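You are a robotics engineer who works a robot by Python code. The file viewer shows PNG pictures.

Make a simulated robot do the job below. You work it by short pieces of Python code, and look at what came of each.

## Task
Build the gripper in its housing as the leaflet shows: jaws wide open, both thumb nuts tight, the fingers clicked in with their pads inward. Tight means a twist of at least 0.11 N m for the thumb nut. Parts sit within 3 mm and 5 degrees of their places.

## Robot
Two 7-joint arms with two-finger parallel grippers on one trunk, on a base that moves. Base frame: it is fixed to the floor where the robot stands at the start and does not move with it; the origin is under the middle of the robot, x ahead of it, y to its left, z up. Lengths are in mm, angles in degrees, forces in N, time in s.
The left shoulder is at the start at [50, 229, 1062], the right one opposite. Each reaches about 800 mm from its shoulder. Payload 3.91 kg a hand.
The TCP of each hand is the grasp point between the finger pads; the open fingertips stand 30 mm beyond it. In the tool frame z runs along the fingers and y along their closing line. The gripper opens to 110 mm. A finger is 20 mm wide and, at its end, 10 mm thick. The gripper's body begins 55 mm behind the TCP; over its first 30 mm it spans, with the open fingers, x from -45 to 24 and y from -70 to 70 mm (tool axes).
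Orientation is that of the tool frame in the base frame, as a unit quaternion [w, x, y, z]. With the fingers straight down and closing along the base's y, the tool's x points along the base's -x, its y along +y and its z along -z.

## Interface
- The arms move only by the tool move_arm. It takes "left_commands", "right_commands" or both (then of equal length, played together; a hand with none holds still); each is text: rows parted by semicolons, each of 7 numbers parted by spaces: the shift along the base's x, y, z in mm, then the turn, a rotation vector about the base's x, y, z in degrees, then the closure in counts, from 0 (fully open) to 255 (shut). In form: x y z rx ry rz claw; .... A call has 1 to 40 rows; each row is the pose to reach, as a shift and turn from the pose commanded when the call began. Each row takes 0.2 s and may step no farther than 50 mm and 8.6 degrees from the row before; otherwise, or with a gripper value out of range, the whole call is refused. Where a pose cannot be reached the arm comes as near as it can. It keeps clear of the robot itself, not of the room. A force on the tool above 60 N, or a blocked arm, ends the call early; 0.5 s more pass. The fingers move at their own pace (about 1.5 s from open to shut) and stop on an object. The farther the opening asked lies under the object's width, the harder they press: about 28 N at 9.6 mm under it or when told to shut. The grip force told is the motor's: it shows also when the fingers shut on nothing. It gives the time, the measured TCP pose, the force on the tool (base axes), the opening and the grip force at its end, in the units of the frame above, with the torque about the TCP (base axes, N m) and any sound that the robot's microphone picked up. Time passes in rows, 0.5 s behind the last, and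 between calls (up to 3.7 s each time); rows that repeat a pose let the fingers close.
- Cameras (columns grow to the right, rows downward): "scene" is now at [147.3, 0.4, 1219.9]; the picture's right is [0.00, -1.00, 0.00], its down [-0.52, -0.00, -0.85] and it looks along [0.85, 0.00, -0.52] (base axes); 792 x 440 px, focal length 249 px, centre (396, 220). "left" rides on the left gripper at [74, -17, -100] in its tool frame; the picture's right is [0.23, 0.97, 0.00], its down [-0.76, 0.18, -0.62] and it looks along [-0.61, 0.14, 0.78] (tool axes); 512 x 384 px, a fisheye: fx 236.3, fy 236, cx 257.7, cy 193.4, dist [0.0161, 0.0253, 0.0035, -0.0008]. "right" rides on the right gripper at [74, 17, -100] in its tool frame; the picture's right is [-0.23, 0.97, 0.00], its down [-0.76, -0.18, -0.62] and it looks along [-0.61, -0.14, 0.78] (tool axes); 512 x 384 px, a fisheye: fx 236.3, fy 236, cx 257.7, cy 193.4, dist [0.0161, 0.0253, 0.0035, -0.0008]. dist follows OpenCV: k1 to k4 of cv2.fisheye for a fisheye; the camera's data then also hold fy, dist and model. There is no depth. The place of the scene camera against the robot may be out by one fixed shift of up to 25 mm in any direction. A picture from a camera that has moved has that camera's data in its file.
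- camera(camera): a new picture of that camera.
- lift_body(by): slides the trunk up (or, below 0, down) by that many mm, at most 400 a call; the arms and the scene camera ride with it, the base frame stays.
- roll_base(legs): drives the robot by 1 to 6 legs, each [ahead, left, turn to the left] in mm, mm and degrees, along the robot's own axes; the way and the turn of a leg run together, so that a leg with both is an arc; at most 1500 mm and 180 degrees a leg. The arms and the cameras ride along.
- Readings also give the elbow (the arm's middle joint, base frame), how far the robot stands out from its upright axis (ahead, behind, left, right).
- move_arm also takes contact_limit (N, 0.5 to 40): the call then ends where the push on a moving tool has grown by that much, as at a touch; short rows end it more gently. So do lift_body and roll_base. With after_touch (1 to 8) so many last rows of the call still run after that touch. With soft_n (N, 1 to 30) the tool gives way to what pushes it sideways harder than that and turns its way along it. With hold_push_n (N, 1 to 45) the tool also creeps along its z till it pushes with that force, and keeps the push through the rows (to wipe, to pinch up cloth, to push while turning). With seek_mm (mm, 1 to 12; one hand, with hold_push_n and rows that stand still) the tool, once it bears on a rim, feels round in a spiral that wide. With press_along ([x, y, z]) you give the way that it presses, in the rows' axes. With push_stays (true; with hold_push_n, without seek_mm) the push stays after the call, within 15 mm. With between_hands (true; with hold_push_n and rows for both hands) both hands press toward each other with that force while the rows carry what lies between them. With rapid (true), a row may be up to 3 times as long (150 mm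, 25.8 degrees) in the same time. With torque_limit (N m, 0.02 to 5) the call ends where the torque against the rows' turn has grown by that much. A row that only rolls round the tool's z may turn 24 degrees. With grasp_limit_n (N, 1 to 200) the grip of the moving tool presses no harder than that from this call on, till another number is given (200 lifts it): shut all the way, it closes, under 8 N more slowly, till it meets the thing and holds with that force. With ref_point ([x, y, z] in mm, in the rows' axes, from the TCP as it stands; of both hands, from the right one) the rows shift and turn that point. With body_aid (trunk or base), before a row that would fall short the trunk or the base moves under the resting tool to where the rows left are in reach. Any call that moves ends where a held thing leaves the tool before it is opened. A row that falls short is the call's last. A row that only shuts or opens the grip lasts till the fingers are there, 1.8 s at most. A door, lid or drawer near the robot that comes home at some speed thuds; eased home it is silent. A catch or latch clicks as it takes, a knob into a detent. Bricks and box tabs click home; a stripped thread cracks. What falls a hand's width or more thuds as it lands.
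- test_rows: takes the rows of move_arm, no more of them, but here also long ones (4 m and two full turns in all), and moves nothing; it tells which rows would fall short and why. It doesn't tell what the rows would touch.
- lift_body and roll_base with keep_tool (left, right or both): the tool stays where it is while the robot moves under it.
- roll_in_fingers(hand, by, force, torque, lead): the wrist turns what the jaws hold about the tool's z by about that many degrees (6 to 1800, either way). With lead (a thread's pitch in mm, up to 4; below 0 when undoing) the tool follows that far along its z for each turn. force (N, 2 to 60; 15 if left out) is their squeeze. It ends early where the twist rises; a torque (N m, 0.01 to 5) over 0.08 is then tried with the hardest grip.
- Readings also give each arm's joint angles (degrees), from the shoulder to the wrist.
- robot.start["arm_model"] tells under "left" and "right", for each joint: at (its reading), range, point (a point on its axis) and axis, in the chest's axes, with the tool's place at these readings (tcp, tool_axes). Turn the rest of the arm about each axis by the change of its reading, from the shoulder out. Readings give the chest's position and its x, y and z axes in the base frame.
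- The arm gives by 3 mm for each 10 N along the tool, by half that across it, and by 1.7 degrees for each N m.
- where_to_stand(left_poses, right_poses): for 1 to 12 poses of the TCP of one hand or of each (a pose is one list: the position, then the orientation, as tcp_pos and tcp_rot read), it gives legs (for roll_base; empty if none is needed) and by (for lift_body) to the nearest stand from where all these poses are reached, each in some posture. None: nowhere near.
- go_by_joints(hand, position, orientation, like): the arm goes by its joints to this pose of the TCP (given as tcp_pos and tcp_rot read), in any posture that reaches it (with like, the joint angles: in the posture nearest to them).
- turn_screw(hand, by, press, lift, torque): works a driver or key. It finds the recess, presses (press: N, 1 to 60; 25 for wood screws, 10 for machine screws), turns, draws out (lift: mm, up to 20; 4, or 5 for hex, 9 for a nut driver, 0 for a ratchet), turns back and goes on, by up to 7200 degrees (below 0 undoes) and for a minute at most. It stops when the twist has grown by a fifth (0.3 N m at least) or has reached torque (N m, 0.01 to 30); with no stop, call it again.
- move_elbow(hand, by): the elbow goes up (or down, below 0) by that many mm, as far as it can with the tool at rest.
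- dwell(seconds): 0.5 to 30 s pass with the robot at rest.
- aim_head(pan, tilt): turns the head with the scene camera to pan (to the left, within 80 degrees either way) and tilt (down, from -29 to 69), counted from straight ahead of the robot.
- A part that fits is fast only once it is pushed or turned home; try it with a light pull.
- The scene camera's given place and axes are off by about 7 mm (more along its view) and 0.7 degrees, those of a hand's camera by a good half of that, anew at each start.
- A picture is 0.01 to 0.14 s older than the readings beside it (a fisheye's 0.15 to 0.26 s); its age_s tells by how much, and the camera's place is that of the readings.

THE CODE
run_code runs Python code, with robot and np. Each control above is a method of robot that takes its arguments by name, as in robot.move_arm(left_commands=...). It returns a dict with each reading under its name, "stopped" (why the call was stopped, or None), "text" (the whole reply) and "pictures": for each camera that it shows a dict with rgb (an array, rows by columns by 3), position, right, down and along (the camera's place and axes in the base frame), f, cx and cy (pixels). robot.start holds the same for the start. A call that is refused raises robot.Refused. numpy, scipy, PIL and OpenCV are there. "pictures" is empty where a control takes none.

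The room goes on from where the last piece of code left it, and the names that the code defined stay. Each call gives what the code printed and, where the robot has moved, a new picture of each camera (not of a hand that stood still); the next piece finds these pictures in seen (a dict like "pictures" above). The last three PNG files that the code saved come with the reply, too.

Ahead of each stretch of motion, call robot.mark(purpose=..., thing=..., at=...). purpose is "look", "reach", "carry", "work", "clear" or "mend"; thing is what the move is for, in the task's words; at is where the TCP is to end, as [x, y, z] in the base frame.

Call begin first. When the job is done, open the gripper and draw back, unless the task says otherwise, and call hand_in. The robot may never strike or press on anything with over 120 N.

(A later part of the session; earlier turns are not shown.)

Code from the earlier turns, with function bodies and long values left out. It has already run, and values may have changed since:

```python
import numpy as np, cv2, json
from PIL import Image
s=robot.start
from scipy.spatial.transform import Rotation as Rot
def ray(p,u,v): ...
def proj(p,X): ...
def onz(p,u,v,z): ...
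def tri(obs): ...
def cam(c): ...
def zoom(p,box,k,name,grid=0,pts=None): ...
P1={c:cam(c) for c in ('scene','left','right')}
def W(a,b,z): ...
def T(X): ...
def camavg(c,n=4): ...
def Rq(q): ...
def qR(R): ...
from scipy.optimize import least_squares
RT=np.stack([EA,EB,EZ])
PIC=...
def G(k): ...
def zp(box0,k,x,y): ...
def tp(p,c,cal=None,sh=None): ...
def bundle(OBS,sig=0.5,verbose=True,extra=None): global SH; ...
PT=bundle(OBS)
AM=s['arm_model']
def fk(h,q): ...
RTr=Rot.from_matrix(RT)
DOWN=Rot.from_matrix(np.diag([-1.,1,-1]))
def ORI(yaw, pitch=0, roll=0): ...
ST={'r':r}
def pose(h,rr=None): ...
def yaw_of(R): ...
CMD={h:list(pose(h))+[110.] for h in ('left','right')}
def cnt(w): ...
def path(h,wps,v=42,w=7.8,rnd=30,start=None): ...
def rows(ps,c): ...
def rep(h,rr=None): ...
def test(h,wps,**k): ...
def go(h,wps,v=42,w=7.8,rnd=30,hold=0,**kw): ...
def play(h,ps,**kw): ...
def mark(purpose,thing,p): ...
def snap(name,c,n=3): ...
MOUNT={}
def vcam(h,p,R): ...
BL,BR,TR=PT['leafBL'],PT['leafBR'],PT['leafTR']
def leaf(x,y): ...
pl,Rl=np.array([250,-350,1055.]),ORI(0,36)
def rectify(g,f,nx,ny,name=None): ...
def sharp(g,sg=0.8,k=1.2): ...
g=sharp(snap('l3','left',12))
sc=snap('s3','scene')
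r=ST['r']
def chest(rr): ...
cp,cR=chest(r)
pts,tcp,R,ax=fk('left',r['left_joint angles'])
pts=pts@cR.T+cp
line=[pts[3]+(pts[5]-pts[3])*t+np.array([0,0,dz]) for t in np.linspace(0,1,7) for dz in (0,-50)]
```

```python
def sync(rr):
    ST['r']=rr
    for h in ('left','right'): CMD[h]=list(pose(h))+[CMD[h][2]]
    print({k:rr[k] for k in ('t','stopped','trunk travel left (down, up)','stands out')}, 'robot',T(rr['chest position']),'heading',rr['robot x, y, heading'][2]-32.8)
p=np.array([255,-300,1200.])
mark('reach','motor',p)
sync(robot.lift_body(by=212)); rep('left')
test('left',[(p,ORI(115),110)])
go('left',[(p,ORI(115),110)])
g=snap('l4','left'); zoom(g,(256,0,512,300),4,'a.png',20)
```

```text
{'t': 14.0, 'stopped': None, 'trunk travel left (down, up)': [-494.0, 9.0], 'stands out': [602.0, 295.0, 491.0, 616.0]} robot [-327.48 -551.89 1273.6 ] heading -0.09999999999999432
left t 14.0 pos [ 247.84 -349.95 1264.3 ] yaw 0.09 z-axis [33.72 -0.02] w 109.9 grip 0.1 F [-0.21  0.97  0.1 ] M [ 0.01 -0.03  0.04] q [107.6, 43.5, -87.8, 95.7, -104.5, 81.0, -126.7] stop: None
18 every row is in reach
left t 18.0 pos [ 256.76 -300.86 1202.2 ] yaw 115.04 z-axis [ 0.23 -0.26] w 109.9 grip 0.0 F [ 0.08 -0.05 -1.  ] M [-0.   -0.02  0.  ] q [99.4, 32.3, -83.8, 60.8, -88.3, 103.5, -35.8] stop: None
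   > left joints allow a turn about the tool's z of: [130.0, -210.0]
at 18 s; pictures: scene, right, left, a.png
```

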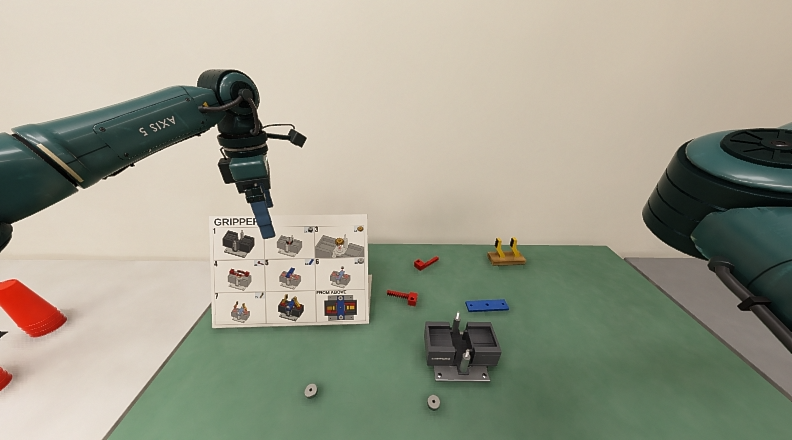

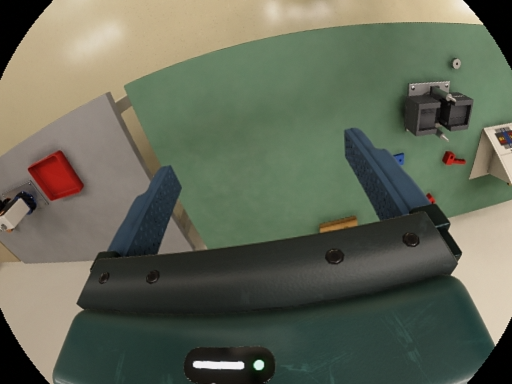

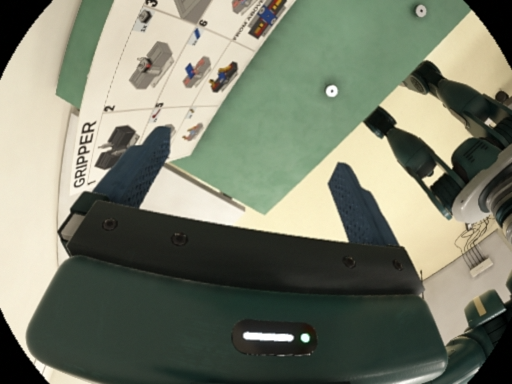

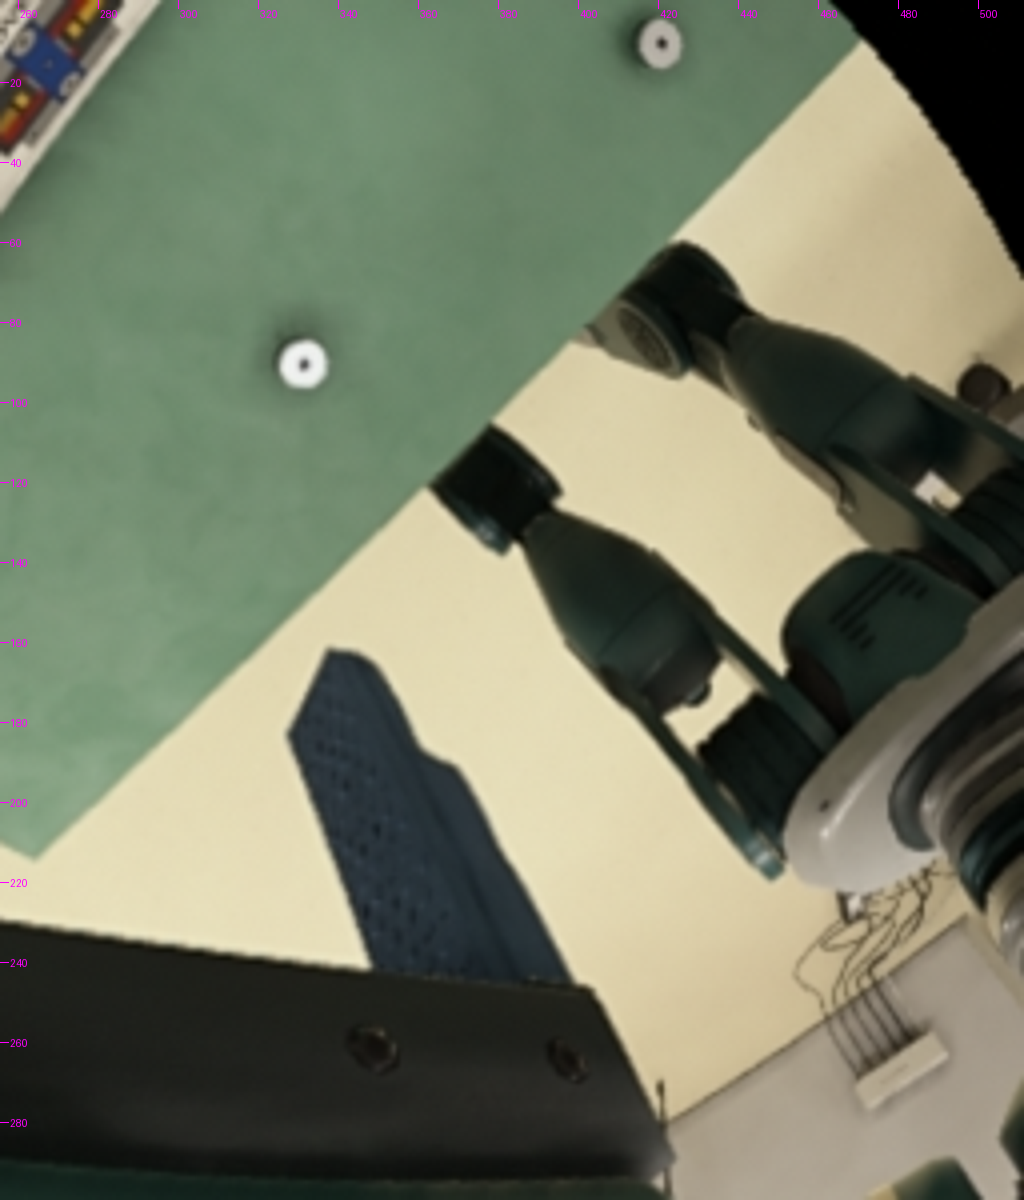

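```python
g=G('l4')
def onp(p,u,v,i,val):
    o,d=ray(p,u,v); return o+d*(val-o[i])/d[i]
for n,(x,y) in dict(hipLout=(770,875),hipLout2=(745,850),hipLlow=(700,750),pelvL=(790,860),pelvL2=(830,890),kneeL=(575,650),kneeLin=(660,555),kneeR=(855,345),kneeRin=(775,450),ankL=(490,545),ankLin=(555,490),ankR=(700,245),hipR=(1020,445)).items():
    print(n,[onp(g,*zp((256,0),4,x,y),0,a)+[327,552,0] for a in (-227,-277,-327,-377)])
for n,(x,y) in dict(crotch=(815,580),crotchfront=(870,615),pelvfront=(930,675),waist=(990,740)).items():
    print(n,onp(g,*zp((256,0),4,x,y),1,-552)+[327,552,0])
# symmetric pairs
def sym(u1,u2):
    o,d1=ray(g,*zp((256,0),4,*u1)); _,d2=ray(g,*zp((256,0),4,*u2))
    o2=o.copy(); o2[1]=-1104-o[1]; d2=d2*[1,-1,1]
    t=np.linalg.lstsq(np.stack([d1,-d2],1),o2-o,rcond=None)[0]
    return o+d1*t[0]+[327,552,0], o2+d2*t[1]+[327,552,0]
print('knee out',sym((568,642),(850,343)),'knee in',sym((655,553),(775,447)),'ankle',sym((535,530),(735,335)),'hip in',sym((815,705),(985,555)))
# perspective view of the body
o=g['position']; f_=np.array([-327,-552,650.])-o; f_/=np.linalg.norm(f_); r_=np.cross(f_,[0,0,1]); r_/=np.linalg.norm(r_); d_=np.cross(f_,r_)
q=dict(g); q['rgb']=255*(g['rgb']/255)**.55
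rectify(q,lambda x,y:o+1000*(f_+r_*(x-.5)*.8+d_*(y-.5)*1.0),800,1000,'a.png');
```

```text
hipLout [array([ 100.  ,  165.46, 1012.76]), array([ 50.  , 163.14, 984.95]), array([ -0.  , 160.83, 957.13]), array([-50.  , 158.52, 929.31])]
hipLout2 [array([100.  , 168.48, 989.12]), array([ 50.  , 166.45, 959.06]), array([ -0.  , 164.42, 929.  ]), array([-50.  , 162.4 , 898.95])]
hipLlow [array([100.  , 151.9 , 910.37]), array([ 50.  , 148.3 , 872.86]), array([ -0.  , 144.71, 835.34]), array([-50.  , 141.11, 797.82])]
pelvL [array([ 100.  ,  151.07, 1013.06]), array([ 50.  , 147.4 , 985.27]), array([ -0.  , 143.73, 957.48]), array([-50.  , 140.05, 929.69])]
pelvL2 [array([ 100.  ,  143.47, 1043.67]), array([  50.  ,  139.08, 1018.78]), array([ -0.  , 134.68, 993.89]), array([-50.  , 130.29, 969.  ])]
kneeL [array([100.  , 173.16, 764.8 ]), array([ 50.  , 171.58, 713.49]), array([ -0.  , 170.  , 662.17]), array([-50.  , 168.42, 610.86])]
kneeLin [array([100.  ,  74.94, 749.9 ]), array([ 50.  ,  64.05, 697.18]), array([ -0.  ,  53.16, 644.45]), array([-50.  ,  42.27, 591.73])]
kneeR [array([ 100.  , -158.78,  731.61]), array([  50.  , -191.81,  677.15]), array([  -0.  , -224.85,  622.69]), array([ -50.  , -257.89,  568.23])]
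kneeRin [array([100.  , -46.72, 752.3 ]), array([ 50.  , -69.14, 699.8 ]), array([ -0.  , -91.56, 647.3 ]), array([ -50.  , -113.98,  594.81])]
ankL [array([100.  , 166.39, 594.57]), array([ 50.  , 164.17, 527.12]), array([ -0.  , 161.94, 459.67]), array([-50.  , 159.72, 392.23])]
ankLin [array([100.  ,  89.67, 600.91]), array([ 50.  ,  80.17, 534.06]), array([ -0.  ,  70.68, 467.22]), array([-50.  ,  61.18, 400.37])]
ankR [array([ 100.  , -202.09,  482.59]), array([  50.  , -239.24,  404.53]), array([  -0.  , -276.38,  326.47]), array([ -50.  , -313.52,  248.41])]
hipR [array([ 100.  , -142.88,  903.82]), array([  50.  , -174.41,  865.68]), array([  -0.  , -205.94,  827.54]), array([ -50.  , -237.47,  789.39])]
crotch [ 48.48   0.   824.95]
crotchfront [ 63.86   0.   891.76]
pelvfront [ 48.62   0.   947.16]
waist [  31.94    0.   1000.38]
knee out (array([ 67.08, 172.14, 718.72]), array([ 81.11, 171.15, 705.37])) knee in (array([ 60.92,  67.88, 703.01]), array([ 58.02,  67.84, 705.74])) ankle (array([ 90.18, 127.34, 610.25]), array([ 91.85, 127.33, 608.96])) hip in (array([ 80.74,  74.55, 927.92]), array([ 79.4 ,  74.54, 929.86]))
at 18 s; pictures: a.png
```

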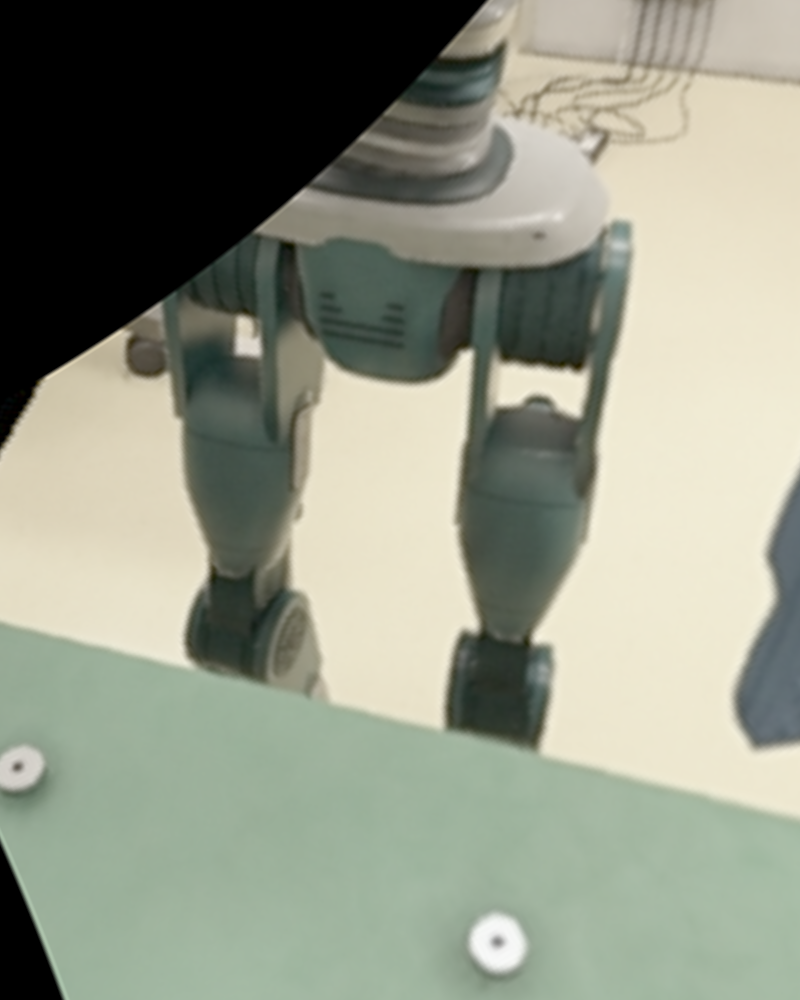

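```python
def ikq(h,cp,cR,p,R,q0,fix=None):
    lo,hi=np.array(AM[h]['range']).T
    def f(q):
        pts,t,Rt,_=fk(h,q)
        e=[cR@t+cp-p,3*np.degrees((Rot.from_matrix(cR@Rt)*R.inv()).as_rotvec())]
        e.append([3*(q[fix[0]]-fix[1])] if fix else 0.003*(q-q0))
        return np.concatenate(e)
    so=least_squares(f,np.clip(q0,lo+.1,hi-.1),bounds=(lo,hi),max_nfev=60)
    return so.x,np.linalg.norm(so.fun[:6])
TL=np.array([417,-49,1087.]); TRR=np.array([436,-469,1087.])
EDGE=np.array([TL+(TRR-TL)*t for t in np.linspace(0,1,85)])
def clear(h,cp,cR,q):
    pts,t,Rt,ax=fk(h,q); pts=pts@cR.T+cp
    L=np.array([pts[3]+(pts[5]-pts[3])*t for t in np.linspace(0,1,61)])
    return np.linalg.norm(L[:,None]-EDGE[None],axis=2).min(), pts[3]
for hd in (-70,-80,-90):
  for zc in (1180,1230,1275):
    th=np.radians(-hd); ext=70*np.cos(th)+172*np.sin(th)+16
    cR=Rot.from_euler('z',hd,degrees=True).as_matrix(); sh=cR@[50,229,0]
    cp=np.array([-ext,-205-sh[1],zc]); o=[]
    for nm,p in (('motor',[543,-128,872]),('pin',[548,-207,851])):
        for j3 in (-110,-125,-142):
            q,e=ikq('left',cp,cR,np.array(p,float),ORI(148),np.array([100,75,j3,50,-30,50,-40.]),(2,j3))
            c,el=clear('left',cp,cR,q); o.append('%s %d: %d (j1 %d j2 %d e %.0f)'%(nm,j3,c,q[0],q[1],e))
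    print(hd,zc,cp[:2],' | '.join(o))
```

```text
-70 1180 [-201.57 -236.34] motor -110: 31 (j1 80 j2 107 e 0) | motor -125: 15 (j1 131 j2 117 e 3) | motor -142: 0 (j1 134 j2 107 e 28) | pin -110: 24 (j1 77 j2 97 e 0) | pin -125: 17 (j1 98 j2 99 e 0) | pin -142: 8 (j1 133 j2 106 e 0)
-70 1230 [-201.57 -236.34] motor -110: 55 (j1 59 j2 99 e 0) | motor -125: 47 (j1 84 j2 102 e 0) | motor -142: 25 (j1 122 j2 108 e 8) | pin -110: 42 (j1 63 j2 90 e 0) | pin -125: 41 (j1 79 j2 90 e 0) | pin -142: 41 (j1 97 j2 91 e 0)
-70 1275 [-201.57 -236.34] motor -110: 64 (j1 47 j2 92 e 0) | motor -125: 64 (j1 63 j2 92 e 0) | motor -142: 62 (j1 83 j2 93 e 0) | pin -110: 50 (j1 53 j2 83 e 0) | pin -125: 51 (j1 65 j2 82 e 0) | pin -142: 53 (j1 77 j2 81 e 0)
-80 1180 [-197.54 -195.53] motor -110: 48 (j1 63 j2 115 e 0) | motor -125: 16 (j1 96 j2 116 e 18) | motor -142: 30 (j1 97 j2 102 e 46) | pin -110: 34 (j1 69 j2 106 e 0) | pin -125: 14 (j1 121 j2 117 e 0) | pin -142: 3 (j1 126 j2 108 e 25)
-80 1230 [-197.54 -195.53] motor -110: 68 (j1 38 j2 104 e 0) | motor -125: 55 (j1 76 j2 110 e 0) | motor -142: 48 (j1 94 j2 106 e 22) | pin -110: 52 (j1 52 j2 98 e 0) | pin -125: 48 (j1 74 j2 99 e 0) | pin -142: 23 (j1 115 j2 109 e 2)
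-80 1275 [-197.54 -195.53] motor -110: 73 (j1 28 j2 95 e 0) | motor -125: 72 (j1 47 j2 97 e 0) | motor -142: 67 (j1 78 j2 102 e 0) | pin -110: 58 (j1 41 j2 89 e 0) | pin -125: 58 (j1 56 j2 89 e 0) | pin -142: 58 (j1 72 j2 89 e 0)
-90 1180 [-188. -155.] motor -110: 69 (j1 12 j2 111 e 0) | motor -125: 59 (j1 55 j2 118 e 10) | motor -142: 60 (j1 52 j2 106 e 39) | pin -110: 52 (j1 46 j2 111 e 0) | pin -125: 20 (j1 90 j2 117 e 10) | pin -142: 28 (j1 90 j2 104 e 39)
-90 1230 [-188. -155.] motor -110: 73 (j1 7 j2 103 e 0) | motor -125: 73 (j1 37 j2 107 e 0) | motor -142: 69 (j1 63 j2 108 e 16) | pin -110: 62 (j1 30 j2 101 e 0) | pin -125: 58 (j1 58 j2 104 e 0) | pin -142: 45 (j1 90 j2 108 e 13)
-90 1275 [-188. -155.] motor -110: 75 (j1 3 j2 95 e 0) | motor -125: 75 (j1 22 j2 95 e 0) | motor -142: 76 (j1 48 j2 99 e 0) | pin -110: 63 (j1 22 j2 92 e 0) | pin -125: 63 (j1 39 j2 93 e 0) | pin -142: 63 (j1 60 j2 94 e 0)
at 18 s; pictures: none, as the robot has not moved
```

```python
def leg_to(a,b,hd):
    cp,cR=chest(ST['r']); h0=np.degrees(np.arctan2(cR[1,0],cR[0,0])); th=np.radians(hd-h0)
    d=Rot.from_euler('z',-np.radians(h0)-th/2).apply([a-cp[0],b-cp[1],0])/np.sinc(th/2/np.pi)
    return [float(d[0]),float(d[1]),float(hd-h0)]
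snap('s4','scene'); snap('r4','right')
mark('reach','motor',[330,-301,1202])
sync(robot.roll_base(legs=[leg_to(-270,-162,-85)],keep_tool='left')); rep('left')
```

```text
{'t': 30.2, 'stopped': None, 'trunk travel left (down, up)': [-493.0, 10.0], 'stands out': [435.0, 295.0, 582.0, 615.0]} robot [-270.58 -166.22 1273.4 ] heading -84.4
left t 30.2 pos [ 256.06 -296.96 1200.4 ] yaw 115.40 z-axis [ 0.15 -0.17] w 109.9 grip 0.1 F [-0.64  0.3  -0.1 ] M [-0.04 -0.   -0.02] q [99.0, 119.7, -70.2, 121.3, -79.0, 115.6, 22.9] stop: None
   > cut short: leg 1
at 30 s; pictures: scene, right, left
```

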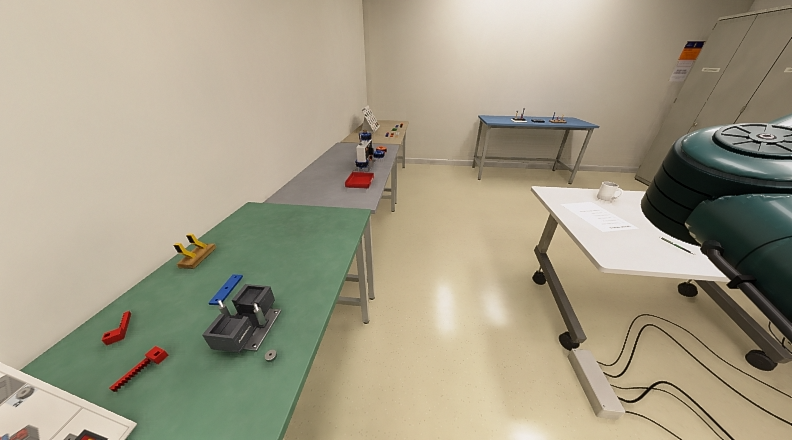

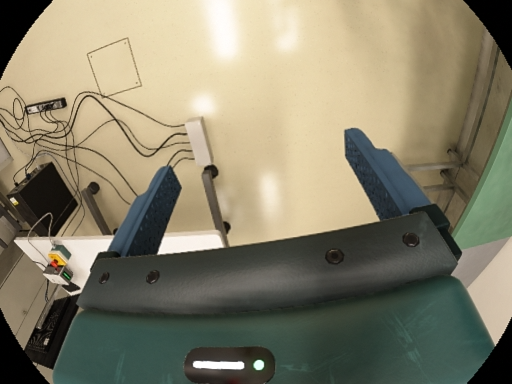

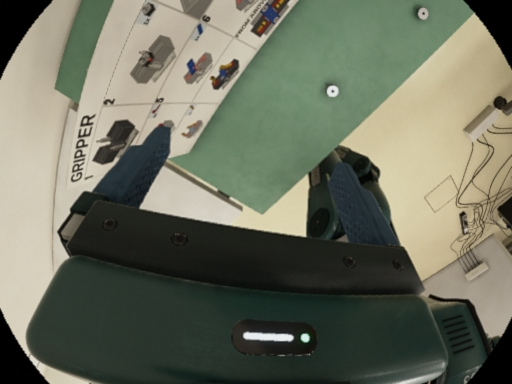

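```python
snap('s5','scene')
p=np.array([543,-135,1150.])
mark('reach','motor',p)
rr=robot.roll_base(legs=[leg_to(-198.5,-166,-84.4)[:2]+[0]]); sync(rr); rep('left')
ps=path('left',[([500,-165,1185],ORI(140),80),(p,ORI(148),70)])
t=robot.test_rows(left_commands=rows(ps,CMD['left'])); print({k:v for k,v in t.items() if k!='pictures'})
```

```text
{'t': 33.4, 'stopped': "stopped in leg 1: the robot was blocked (the scanner: something stands in the base's way); the commanded pose is now the measured one", 'trunk travel left (down, up)': [-493.0, 10.0], 'stands out': [435.0, 295.0, 581.0, 616.0]} robot [-246.71 -165.91 1273.9 ] heading -84.3
left t 33.4 pos [ 280.03 -295.39 1201.4 ] yaw 115.40 z-axis [ 0.07 -0.25] w 109.9 grip 0.0 F [ 0.84 -0.54  0.7 ] M [-0.01 -0.03  0.  ] q [99.0, 119.7, -70.2, 121.3, -79.0, 115.7, 23.0] stop: stopped in leg 1: the robot was blocked (the scanner: something stands in the base's way); the commanded pose is now the measured one
   > stops so far: 1
   > stopped in leg 1: the robot was blocked (the scanner: something stands in the base's way); the commanded pose is now the measured one
{'stopped': None, 'text': 'every row is in reach', 'every row is in reach': ''}
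at 33 s; pictures: scene, right, left
```

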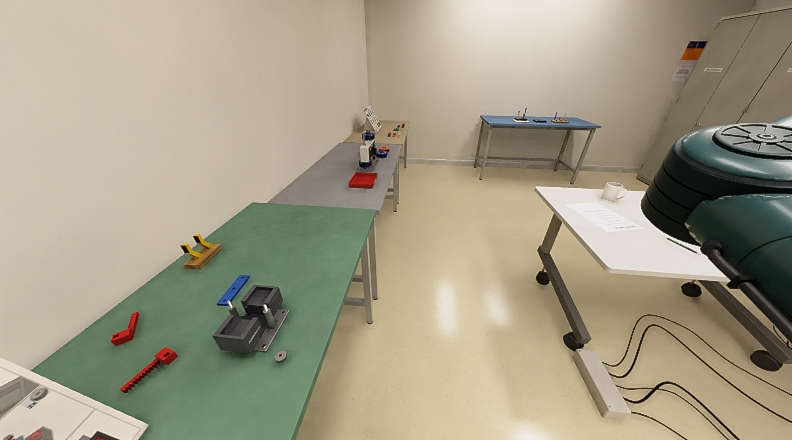

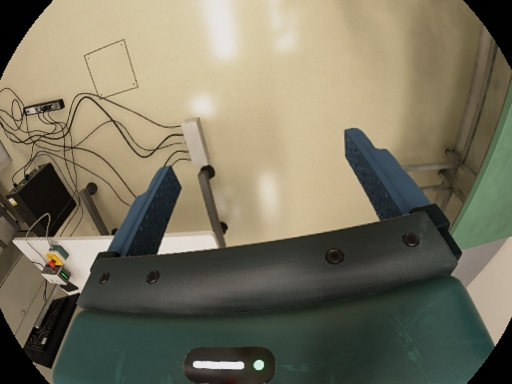

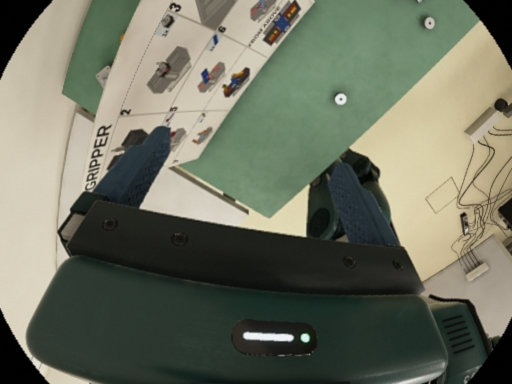

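```python
snap('s6','scene'); snap('l6','left'); snap('r6','right')
g=G('r1')
for n,(x,y) in dict(f1=(240,175),f2=(232,188),f3=(238,200)).items(): print(n,onz(g,*zp((256,0),3,x,y),0))
# silhouette planes of the front left leg
def sil(g,u,v):
    o,d=ray(g,u,v); return o[:2],d[:2]/np.linalg.norm(d[:2])
import itertools
L=[sil(G('r1'),*zp((256,0),3,578,331)),sil(G('r1'),*zp((256,0),3,541,362)),sil(G('r1'),*zp((256,0),3,513,384)),
   sil(G('l1'),*zp((0,0),4,330,413)),sil(G('l1'),*zp((0,0),4,366,468)),
   sil(G('s1'),*zp((340,90),4,570,915)),sil(G('s1'),*zp((340,90),4,628,972)),sil(G('s1'),*zp((340,90),4,665,1003))]
for o,d in L: print([np.round(o+d*(a-o[0])/d[0],1) for a in (30,50,70)])
zoom(G('l6'),(290,120,512,384),4,'a.png',20)
zoom(G('r6'),(380,20,512,260),4,'b.png',20)
```

```text
f1 [ 33.86 -48.16   0.  ]
f2 [ 41.43 -71.12   0.  ]
f3 [ 62.37 -75.91   0.  ]
[array([ 30. , -38.5]), array([ 50. , -26.9]), array([ 70. , -15.3])]
[array([ 30., -72.]), array([ 50. , -62.5]), array([ 70., -53.])]
[array([ 30. , -96.1]), array([ 50. , -88.1]), array([ 70. , -80.1])]
[array([  30. , -161.7]), array([50. , 62.9]), array([ 70. , 287.6])]
[array([  30. , 7634.7]), array([  50. , 4509.8]), array([  70. , 1384.9])]
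[array([30. , 52.5]), array([50. , 16.8]), array([ 70. , -18.9])]
[array([ 30. , -11.5]), array([ 50. , -56.1]), array([  70. , -100.6])]
[array([ 30. , -63.9]), array([  50. , -115.6]), array([  70. , -167.4])]
at 33 s; pictures: a.png, b.png
```

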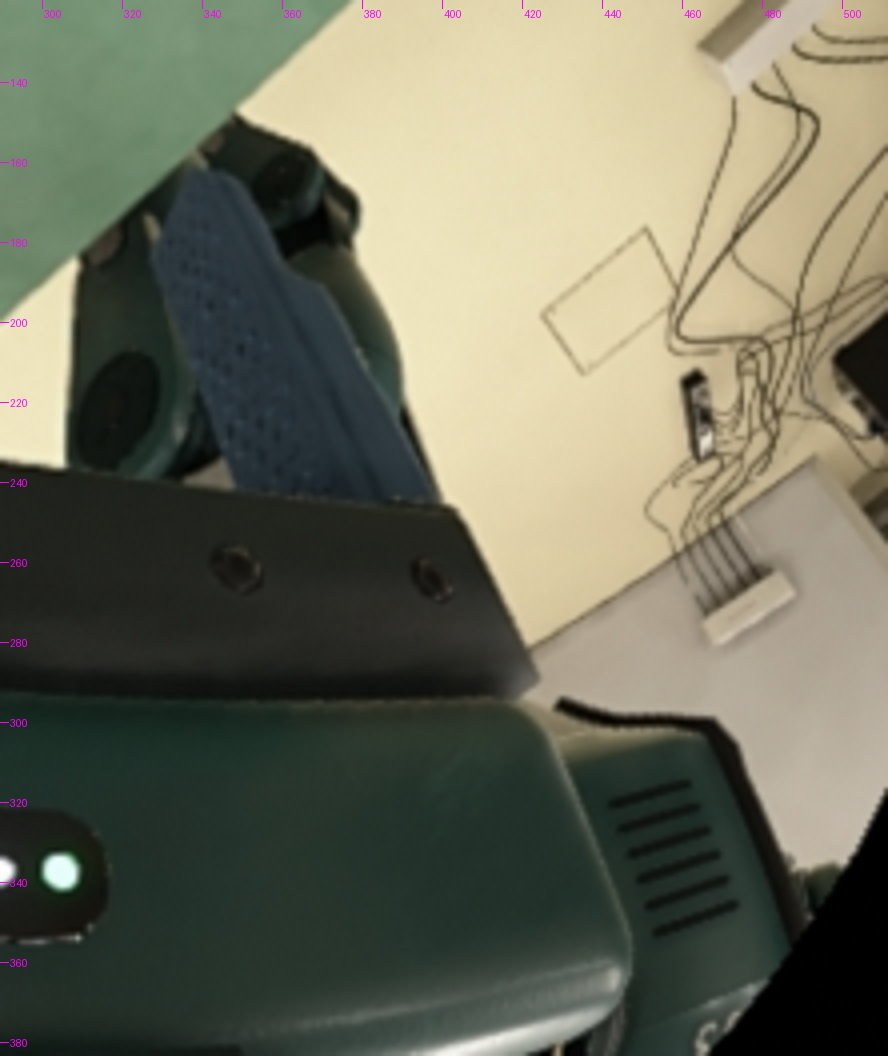

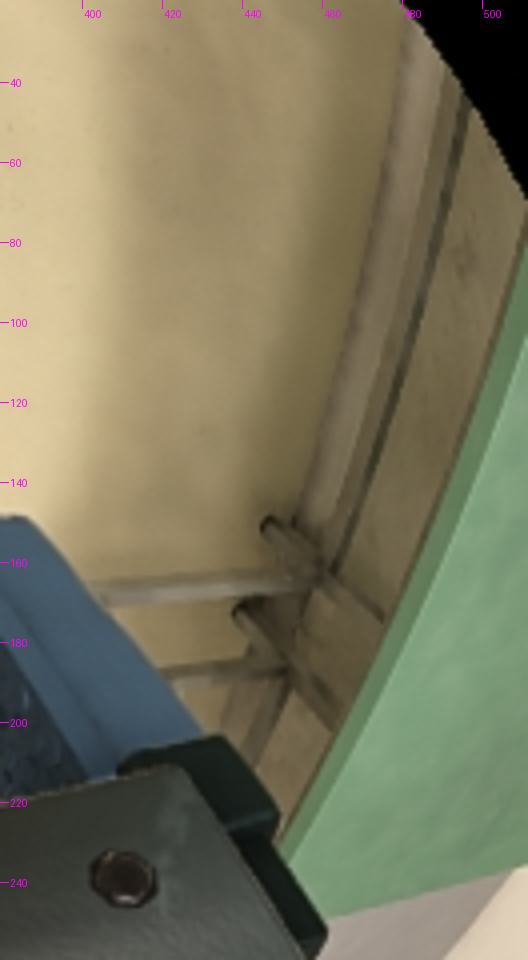

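```python
cp,cR=chest(ST['r']); g=G('l6')
for n,(x,y) in dict(disc=(120,403),back=(67,420),top=(140,475),front=(192,400),low=(78,265)).items():
    o,d=ray(g,*zp((290,120),4,x,y)); o=cR.T@(o-cp*[1,1,0]); d=cR.T@d
    print(n,o+d*(172-o[1])/d[1])
print('edge',[onz(g,*zp((290,120),4,x,y),818) for x,y in ((5,315),(345,2))])
for hd in (-65,-75,-84.3,-92):
    th=np.radians(-hd); ext=max(65*np.cos(th),-50*np.cos(th))+172*np.sin(th)+18
    cR=Rot.from_euler('z',hd,degrees=True).as_matrix()
    cp=np.array([-ext,-72-np.sqrt(307**2-(37+ext)**2),1274]); o=[]
    for nm,p in (('motor',[543,-128,872]),('pin',[548,-207,851])):
        for j1 in (-10,15,40,65):
            q,e=ikq('left',cp,cR,np.array(p,float),ORI(148),np.array([j1,100,-100,50,-30,50,-40.]),(0,j1))
            c,el=clear('left',cp,cR,q); o.append('%s j1 %d: %d (j2 %d j3 %d j4 %d e %.0f)'%(nm,j1,c,q[1],q[2],q[3],e))
    print(hd,cp[:2],'\n  '+'\n  '.join(o))
```

```text
disc [-30.16 172.   870.95]
back [-79.48 172.   845.99]
top [-29.47 172.   935.06]
front [ 23.66 172.   914.63]
low [-33.11 172.   713.73]
edge [array([  0.86, -97.15, 818.  ]), array([   3.12, -395.99,  818.  ])]
-65 [-201.36 -265.48] 
  motor j1 -10: 58 (j2 88 j3 -44 j4 52 e 0)
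  motor j1 15: 59 (j2 89 j3 -71 j4 52 e 0)
  motor j1 40: 59 (j2 89 j3 -96 j4 52 e 0)
  motor j1 65: 60 (j2 89 j3 -122 j4 52 e 0)
  pin j1 -10: 7 (j2 67 j3 0 j4 52 e 4)
  pin j1 15: 34 (j2 79 j3 -51 j4 49 e 0)
  pin j1 40: 41 (j2 80 j3 -86 j4 49 e 0)
  pin j1 65: 47 (j2 79 j3 -120 j4 49 e 0)
-75 [-200.96 -265.97] 
  motor j1 -10: 68 (j2 93 j3 -79 j4 51 e 0)
  motor j1 15: 68 (j2 93 j3 -100 j4 51 e 0)
  motor j1 40: 67 (j2 94 j3 -122 j4 51 e 0)
  motor j1 65: 65 (j2 96 j3 -140 j4 51 e 0)
  pin j1 -10: 54 (j2 89 j3 -58 j4 51 e 0)
  pin j1 15: 54 (j2 89 j3 -84 j4 51 e 0)
  pin j1 40: 54 (j2 89 j3 -110 j4 51 e 0)
  pin j1 65: 54 (j2 88 j3 -136 j4 51 e 0)
-84.3 [-195.61 -272.36] 
  motor j1 -10: 63 (j2 88 j3 -111 j4 47 e 0)
  motor j1 15: 62 (j2 87 j3 -138 j4 47 e 0)
  motor j1 40: 67 (j2 95 j3 -146 j4 55 e 13)
  motor j1 65: 67 (j2 108 j3 -146 j4 59 e 21)
  pin j1 -10: 57 (j2 90 j3 -90 j4 50 e 0)
  pin j1 15: 57 (j2 90 j3 -114 j4 50 e 0)
  pin j1 40: 57 (j2 90 j3 -139 j4 50 e 0)
  pin j1 65: 58 (j2 98 j3 -146 j4 57 e 11)
-92 [-191.64 -276.87] 
  motor j1 -10: 39 (j2 75 j3 -146 j4 43 e 4)
  motor j1 15: 53 (j2 87 j3 -146 j4 58 e 31)
  motor j1 40: 63 (j2 103 j3 -146 j4 68 e 54)
  motor j1 65: 64 (j2 123 j3 -146 j4 64 e 43)
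  pin j1 -10: 46 (j2 83 j3 -117 j4 45 e 0)
  pin j1 15: 44 (j2 83 j3 -146 j4 48 e 4)
  pin j1 40: 55 (j2 95 j3 -146 j4 61 e 27)
  pin j1 65: 58 (j2 112 j3 -146 j4 65 e 37)
at 33 s; pictures: none, as the robot has not moved
```

```python
def legs_to(L):
    cp,cR=chest(ST['r']); h0=np.degrees(np.arctan2(cR[1,0],cR[0,0])); a0,b0=cp[:2]; out=[]
    for a,b,hd in L:
        th=np.radians(hd-h0); d=Rot.from_euler('z',-np.radians(h0)-th/2).apply([a-a0,b-b0,0])/np.sinc(th/2/np.pi)
        out.append([float(d[0]),float(d[1]),float(hd-h0)]); a0,b0,h0=a,b,hd
    return out
mark('reach','motor',[345,-305,1201])
sync(robot.roll_base(legs=legs_to([(-243,-240,-75),(-197,-276,-74)]))); rep('left')
```

```text
{'t': 35.5, 'stopped': None, 'trunk travel left (down, up)': [-493.0, 10.0], 'stands out': [434.0, 295.0, 581.0, 616.0]} robot [-197.92 -276.46 1272.7 ] heading -73.8
left t 35.5 pos [ 344.92 -308.42 1201.7 ] yaw 125.88 z-axis [ 0.25 -0.07] w 109.9 grip 0.1 F [ 0.55  0.48 -0.3 ] M [-0.02 -0.03  0.03] q [99.0, 119.7, -70.2, 121.3, -79.0, 115.7, 23.0] stop: None
   > stops so far: 1
at 36 s; pictures: scene, right, left
```

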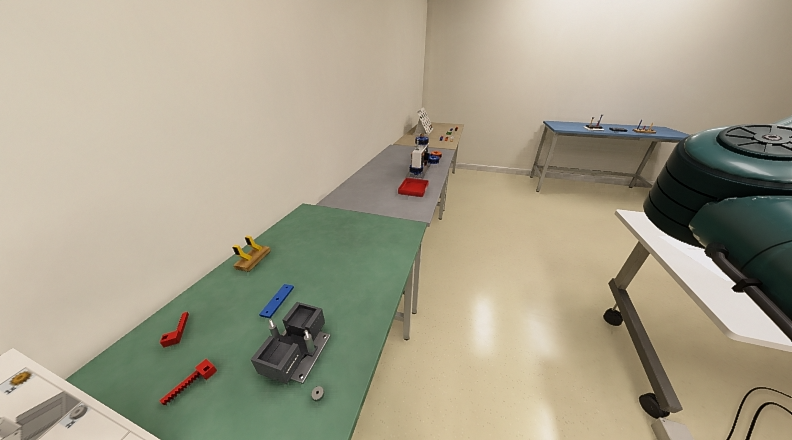

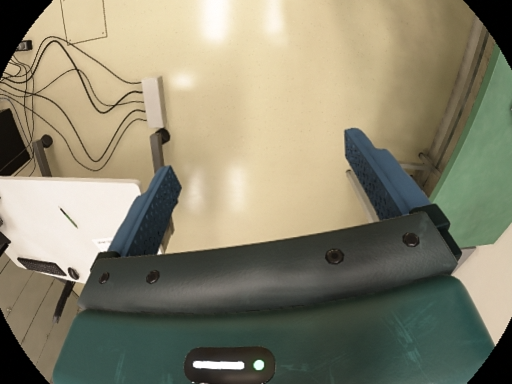

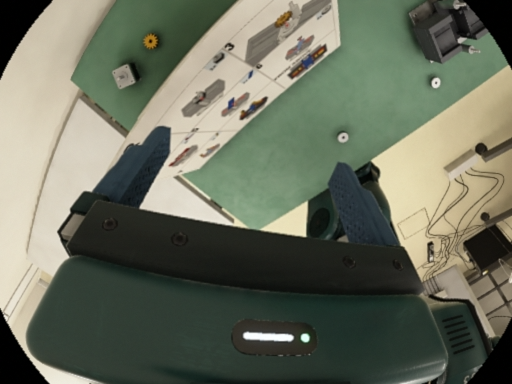

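```python
snap('s7','scene'); g=snap('l7','left')
print('motor',onz(g,123.5,75.5,856),'pin',onz(g,150.5,41,828))
def arm(h='left'):
    cp,cR=chest(ST['r']); print('forearm-leaflet, elbow',clear(h,cp,cR,ST['r'][h+'_joint angles']),'chest',cp)
p=np.array([543,-128,1080.])
mark('reach','motor',p)
go('left',[([535,-140,1175],ORI(148),75),(p,None,70)],rnd=50); arm()
g=snap('l8','left')
def top(g,c,z,half,k=8,name='a.png',grid=10,marks=None,gam=1):
    """view from above on plane z: up = +a, left = +b"""
    from PIL import ImageDraw
    ha,hb=(half,half) if np.isscalar(half) else half
    im=rectify(g,lambda x,y:np.hstack([c[0]+ha-2*ha*y,c[1]+hb-2*hb*x,z+0*x]),int(2*hb*k),int(2*ha*k))
    im=Image.fromarray((255*np.clip(im/255,0,1)**gam).astype(np.uint8)); d=ImageDraw.Draw(im)
    X=lambda b:(c[1]+hb-b)*k; Y=lambda a:(c[0]+ha-a)*k
    A=np.arange(np.ceil((c[0]-ha)/grid)*grid,c[0]+ha,grid); B=np.arange(np.ceil((c[1]-hb)/grid)*grid,c[1]+hb,grid)
    for a in A: d.text((2,Y(a)-5),'%d'%a,fill=(255,0,255))
    for b in B: d.text((X(b)-10,2),'%d'%b,fill=(255,0,255))
    for a in A:
        for b in B: d.line([X(b)-2,Y(a),X(b)+2,Y(a)],fill=(255,0,255)); d.line([X(b),Y(a)-2,X(b),Y(a)+2],fill=(255,0,255))
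    for m in (marks or []):
        m=np.atleast_2d(np.array(m,float))
        if m.shape[1]==3:
            o=g['position']; m=o+(m-o)*((z-o[2])/(m[:,2]-o[2]))[:,None]
        if len(m)==1: d.ellipse([X(m[0,1])-2,Y(m[0,0])-2,X(m[0,1])+2,Y(m[0,0])+2],outline=(0,255,255))
        else: d.line([(X(q[1]),Y(q[0])) for q in m],fill=(0,255,255))
    if name: im.save(name)
    return im
top(g,(530,-160),856,(110,120),4);
```

```text
motor [ 532.01 -123.17  856.  ] pin [ 537.92 -205.14  828.  ]
left t 38.2 pos [ 545.92 -128.88 1083.1 ] yaw 147.77 z-axis [-0.04  0.16] w 71.0 grip 0.1 F [ 0.48 -0.55  0.2 ] M [-0.   -0.02 -0.01] q [80.4, 122.2, -89.5, 69.2, -82.5, 84.7, -11.6] stop: None
   > left joints allow a turn about the tool's z of: [160.0, -180.0]
   > stops so far: 1
forearm-leaflet, elbow (np.float64(196.56277725128595), array([ 257.85,  -44.01, 1298.4 ])) chest [-197.39 -276.21 1273.5 ]
at 38 s; pictures: scene, left, a.png
```

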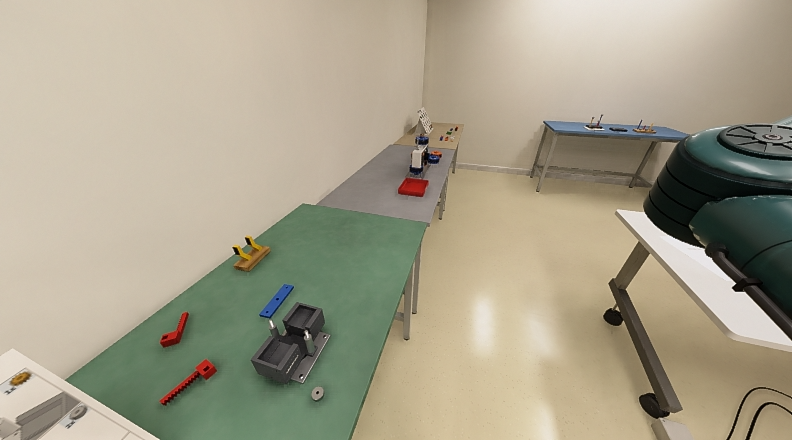

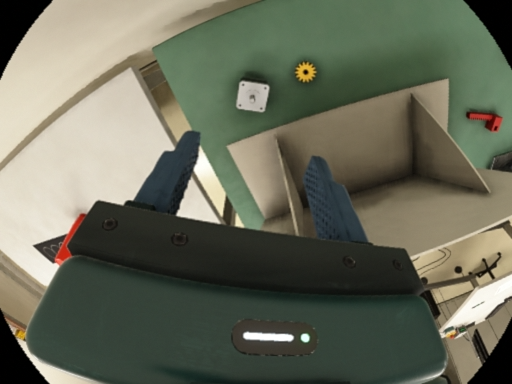

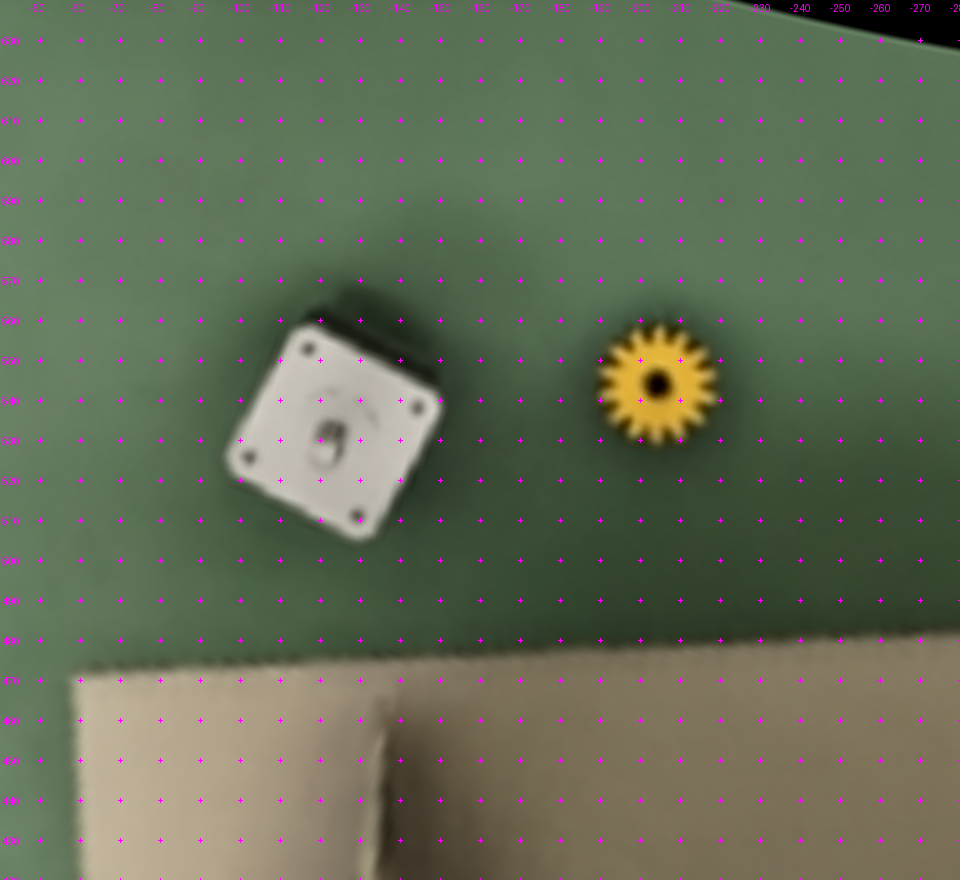

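```python
LOG={'left':[],'right':[]}
def logm(h):
    pc=cam(h); p,R=pose(h); g0=tp(pc,h,np.zeros(6)); M=Rot.from_matrix(np.stack([g0['right'],g0['down'],g0['along']],1))
    LOG[h].append((R.inv().apply(g0['position']-p),R.inv()*M))
    return g0,M
def mount(h): return np.mean([x[0] for x in LOG[h]],0), Rot.concatenate([x[1] for x in LOG[h]]).mean()
def hand_of(pc,h):
    g0=tp(pc,h,np.zeros(6)); M=Rot.from_matrix(np.stack([g0['right'],g0['down'],g0['along']],1)); t,Rm=mount(h)
    R=M*Rm.inv(); return g0['position']-R.apply(t),R
def fine(h='left'):
    logm(h); p,R=hand_of(cam(h),h)
    print('  by camera',p,'yaw %.2f'%yaw_of(R),'tilt',np.degrees(R.apply([0,0,1])[:2]),'cmd',CMD[h][0],'mount',LOG[h][-1][0]); return p,R
for rr,PP in ((s,P1),):
    for h in ('left','right'):
        p,R=pose(h,rr); g0=tp(PP[h],h,np.zeros(6)); M=Rot.from_matrix(np.stack([g0['right'],g0['down'],g0['along']],1))
        LOG[h].append((R.inv().apply(g0['position']-p),R.inv()*M))
fine()
p=np.array([531,-123,950.])
go('left',[(p,ORI(151.2),70)]); arm(); fine()
g=snap('l9','left'); top(g,(535,-160),856,(50,75),8);
```

```text
by camera [ 545.01 -131.   1083.47] yaw 147.81 tilt [-0.05  0.06] cmd [ 543. -128. 1080.] mount [  73.34  -14.07 -100.52]
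left t 39.9 pos [ 532.33 -123.21  951.  ] yaw 151.21 z-axis [-0.35  0.08] w 71.0 grip 0.0 F [-0.01  0.36 -0.4 ] M [ 0.02 -0.01  0.01] q [91.1, 119.1, -117.6, 66.4, -79.2, 65.8, -9.9] stop: None
   > left joints allow a turn about the tool's z of: [160.0, -190.0]
   > stops so far: 1
forearm-leaflet, elbow (np.float64(97.28540832080598), array([ 267.78,  -52.15, 1262.79])) chest [-196.82 -275.5  1274.7 ]
  by camera [ 533.   -123.13  951.17] yaw 151.07 tilt [-0.29  0.09] cmd [ 531. -123.  950.] mount [  73.83  -16.35 -100.48]
at 40 s; pictures: scene, left, a.png
```

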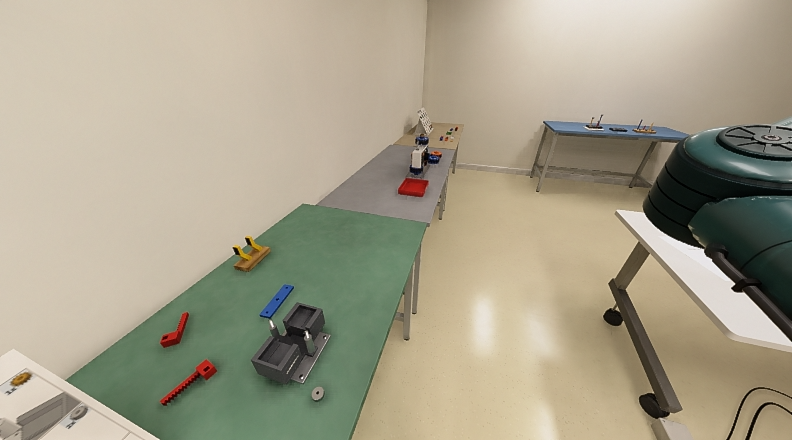

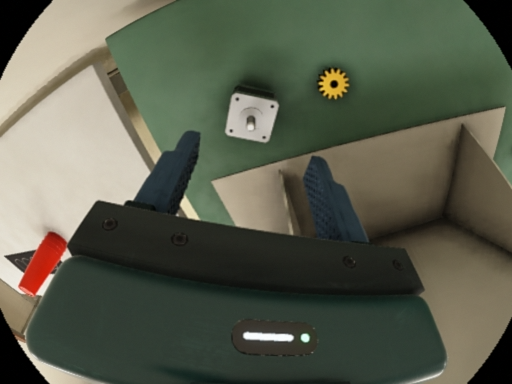

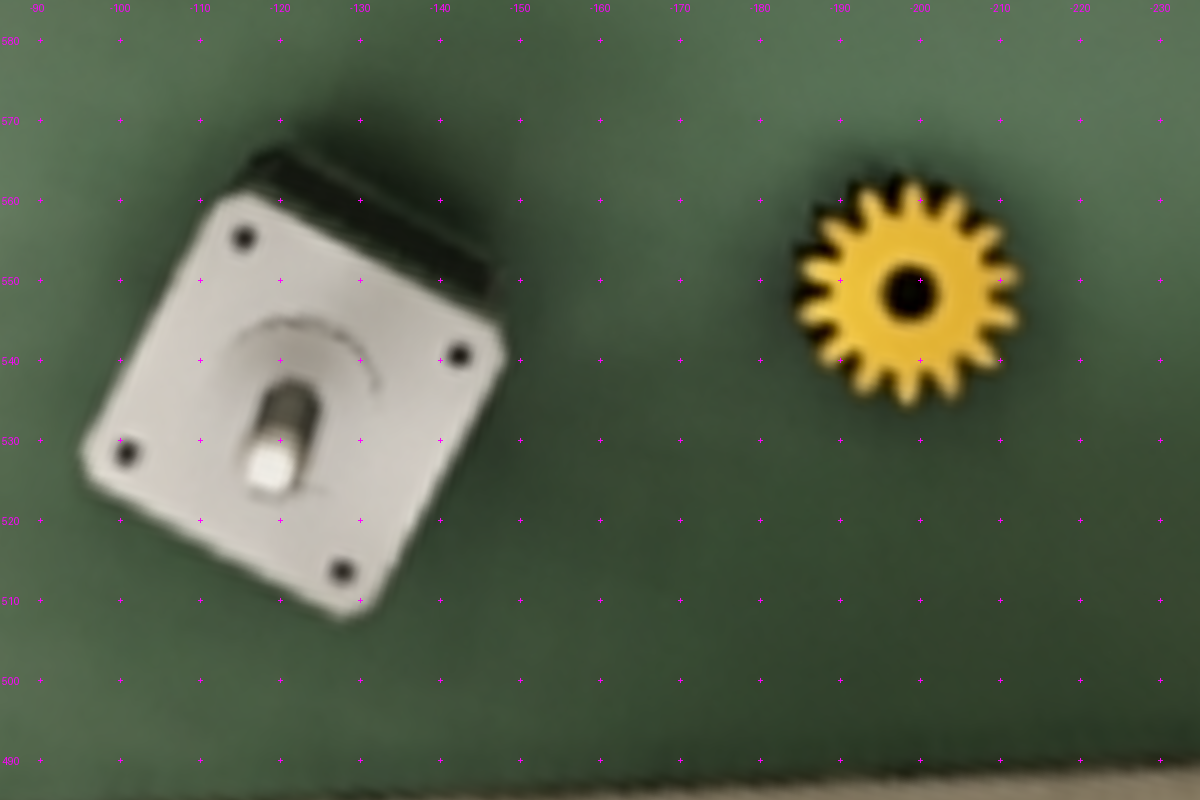

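```python
c_=robot.camera(camera='left'); print({k:v for k,v in c_.items() if k!='pictures'})
print([cam('left')['position'] for _ in range(3)], seen['left']['position'], ST['r']['pictures'].keys())
if 'left' in ST['r']['pictures']: print(ST['r']['pictures']['left']['position'])
cp,cR=chest(ST['r']); print('fk',cR@fk('left',ST['r']['left_joint angles'])[1]+cp)
def gam(g,e=.55):
    q=dict(g); q['rgb']=255*np.clip(g['rgb']/255,0,1)**e; return q
zoom(gam(G('l9')),(120,115,380,255),5.5,'a.png',10)
zoom(gam(G('l2')),(90,115,410,255),4.6,'b.png',10)
top(sharp(G('l9')),(539,-205),828,20,20,'c.png');
```

```text
{'stopped': None, 'text': 'taken', 'taken': ''}
[array([1024. ,   18.4, 1051. ]), array([1024. ,   18.4, 1051. ]), array([1024. ,   18.4, 1051. ])] [1024.    18.4 1051. ] dict_keys([])
fk [ 533.06 -122.03  951.82]
at 40 s; pictures: a.png, b.png, c.png
```

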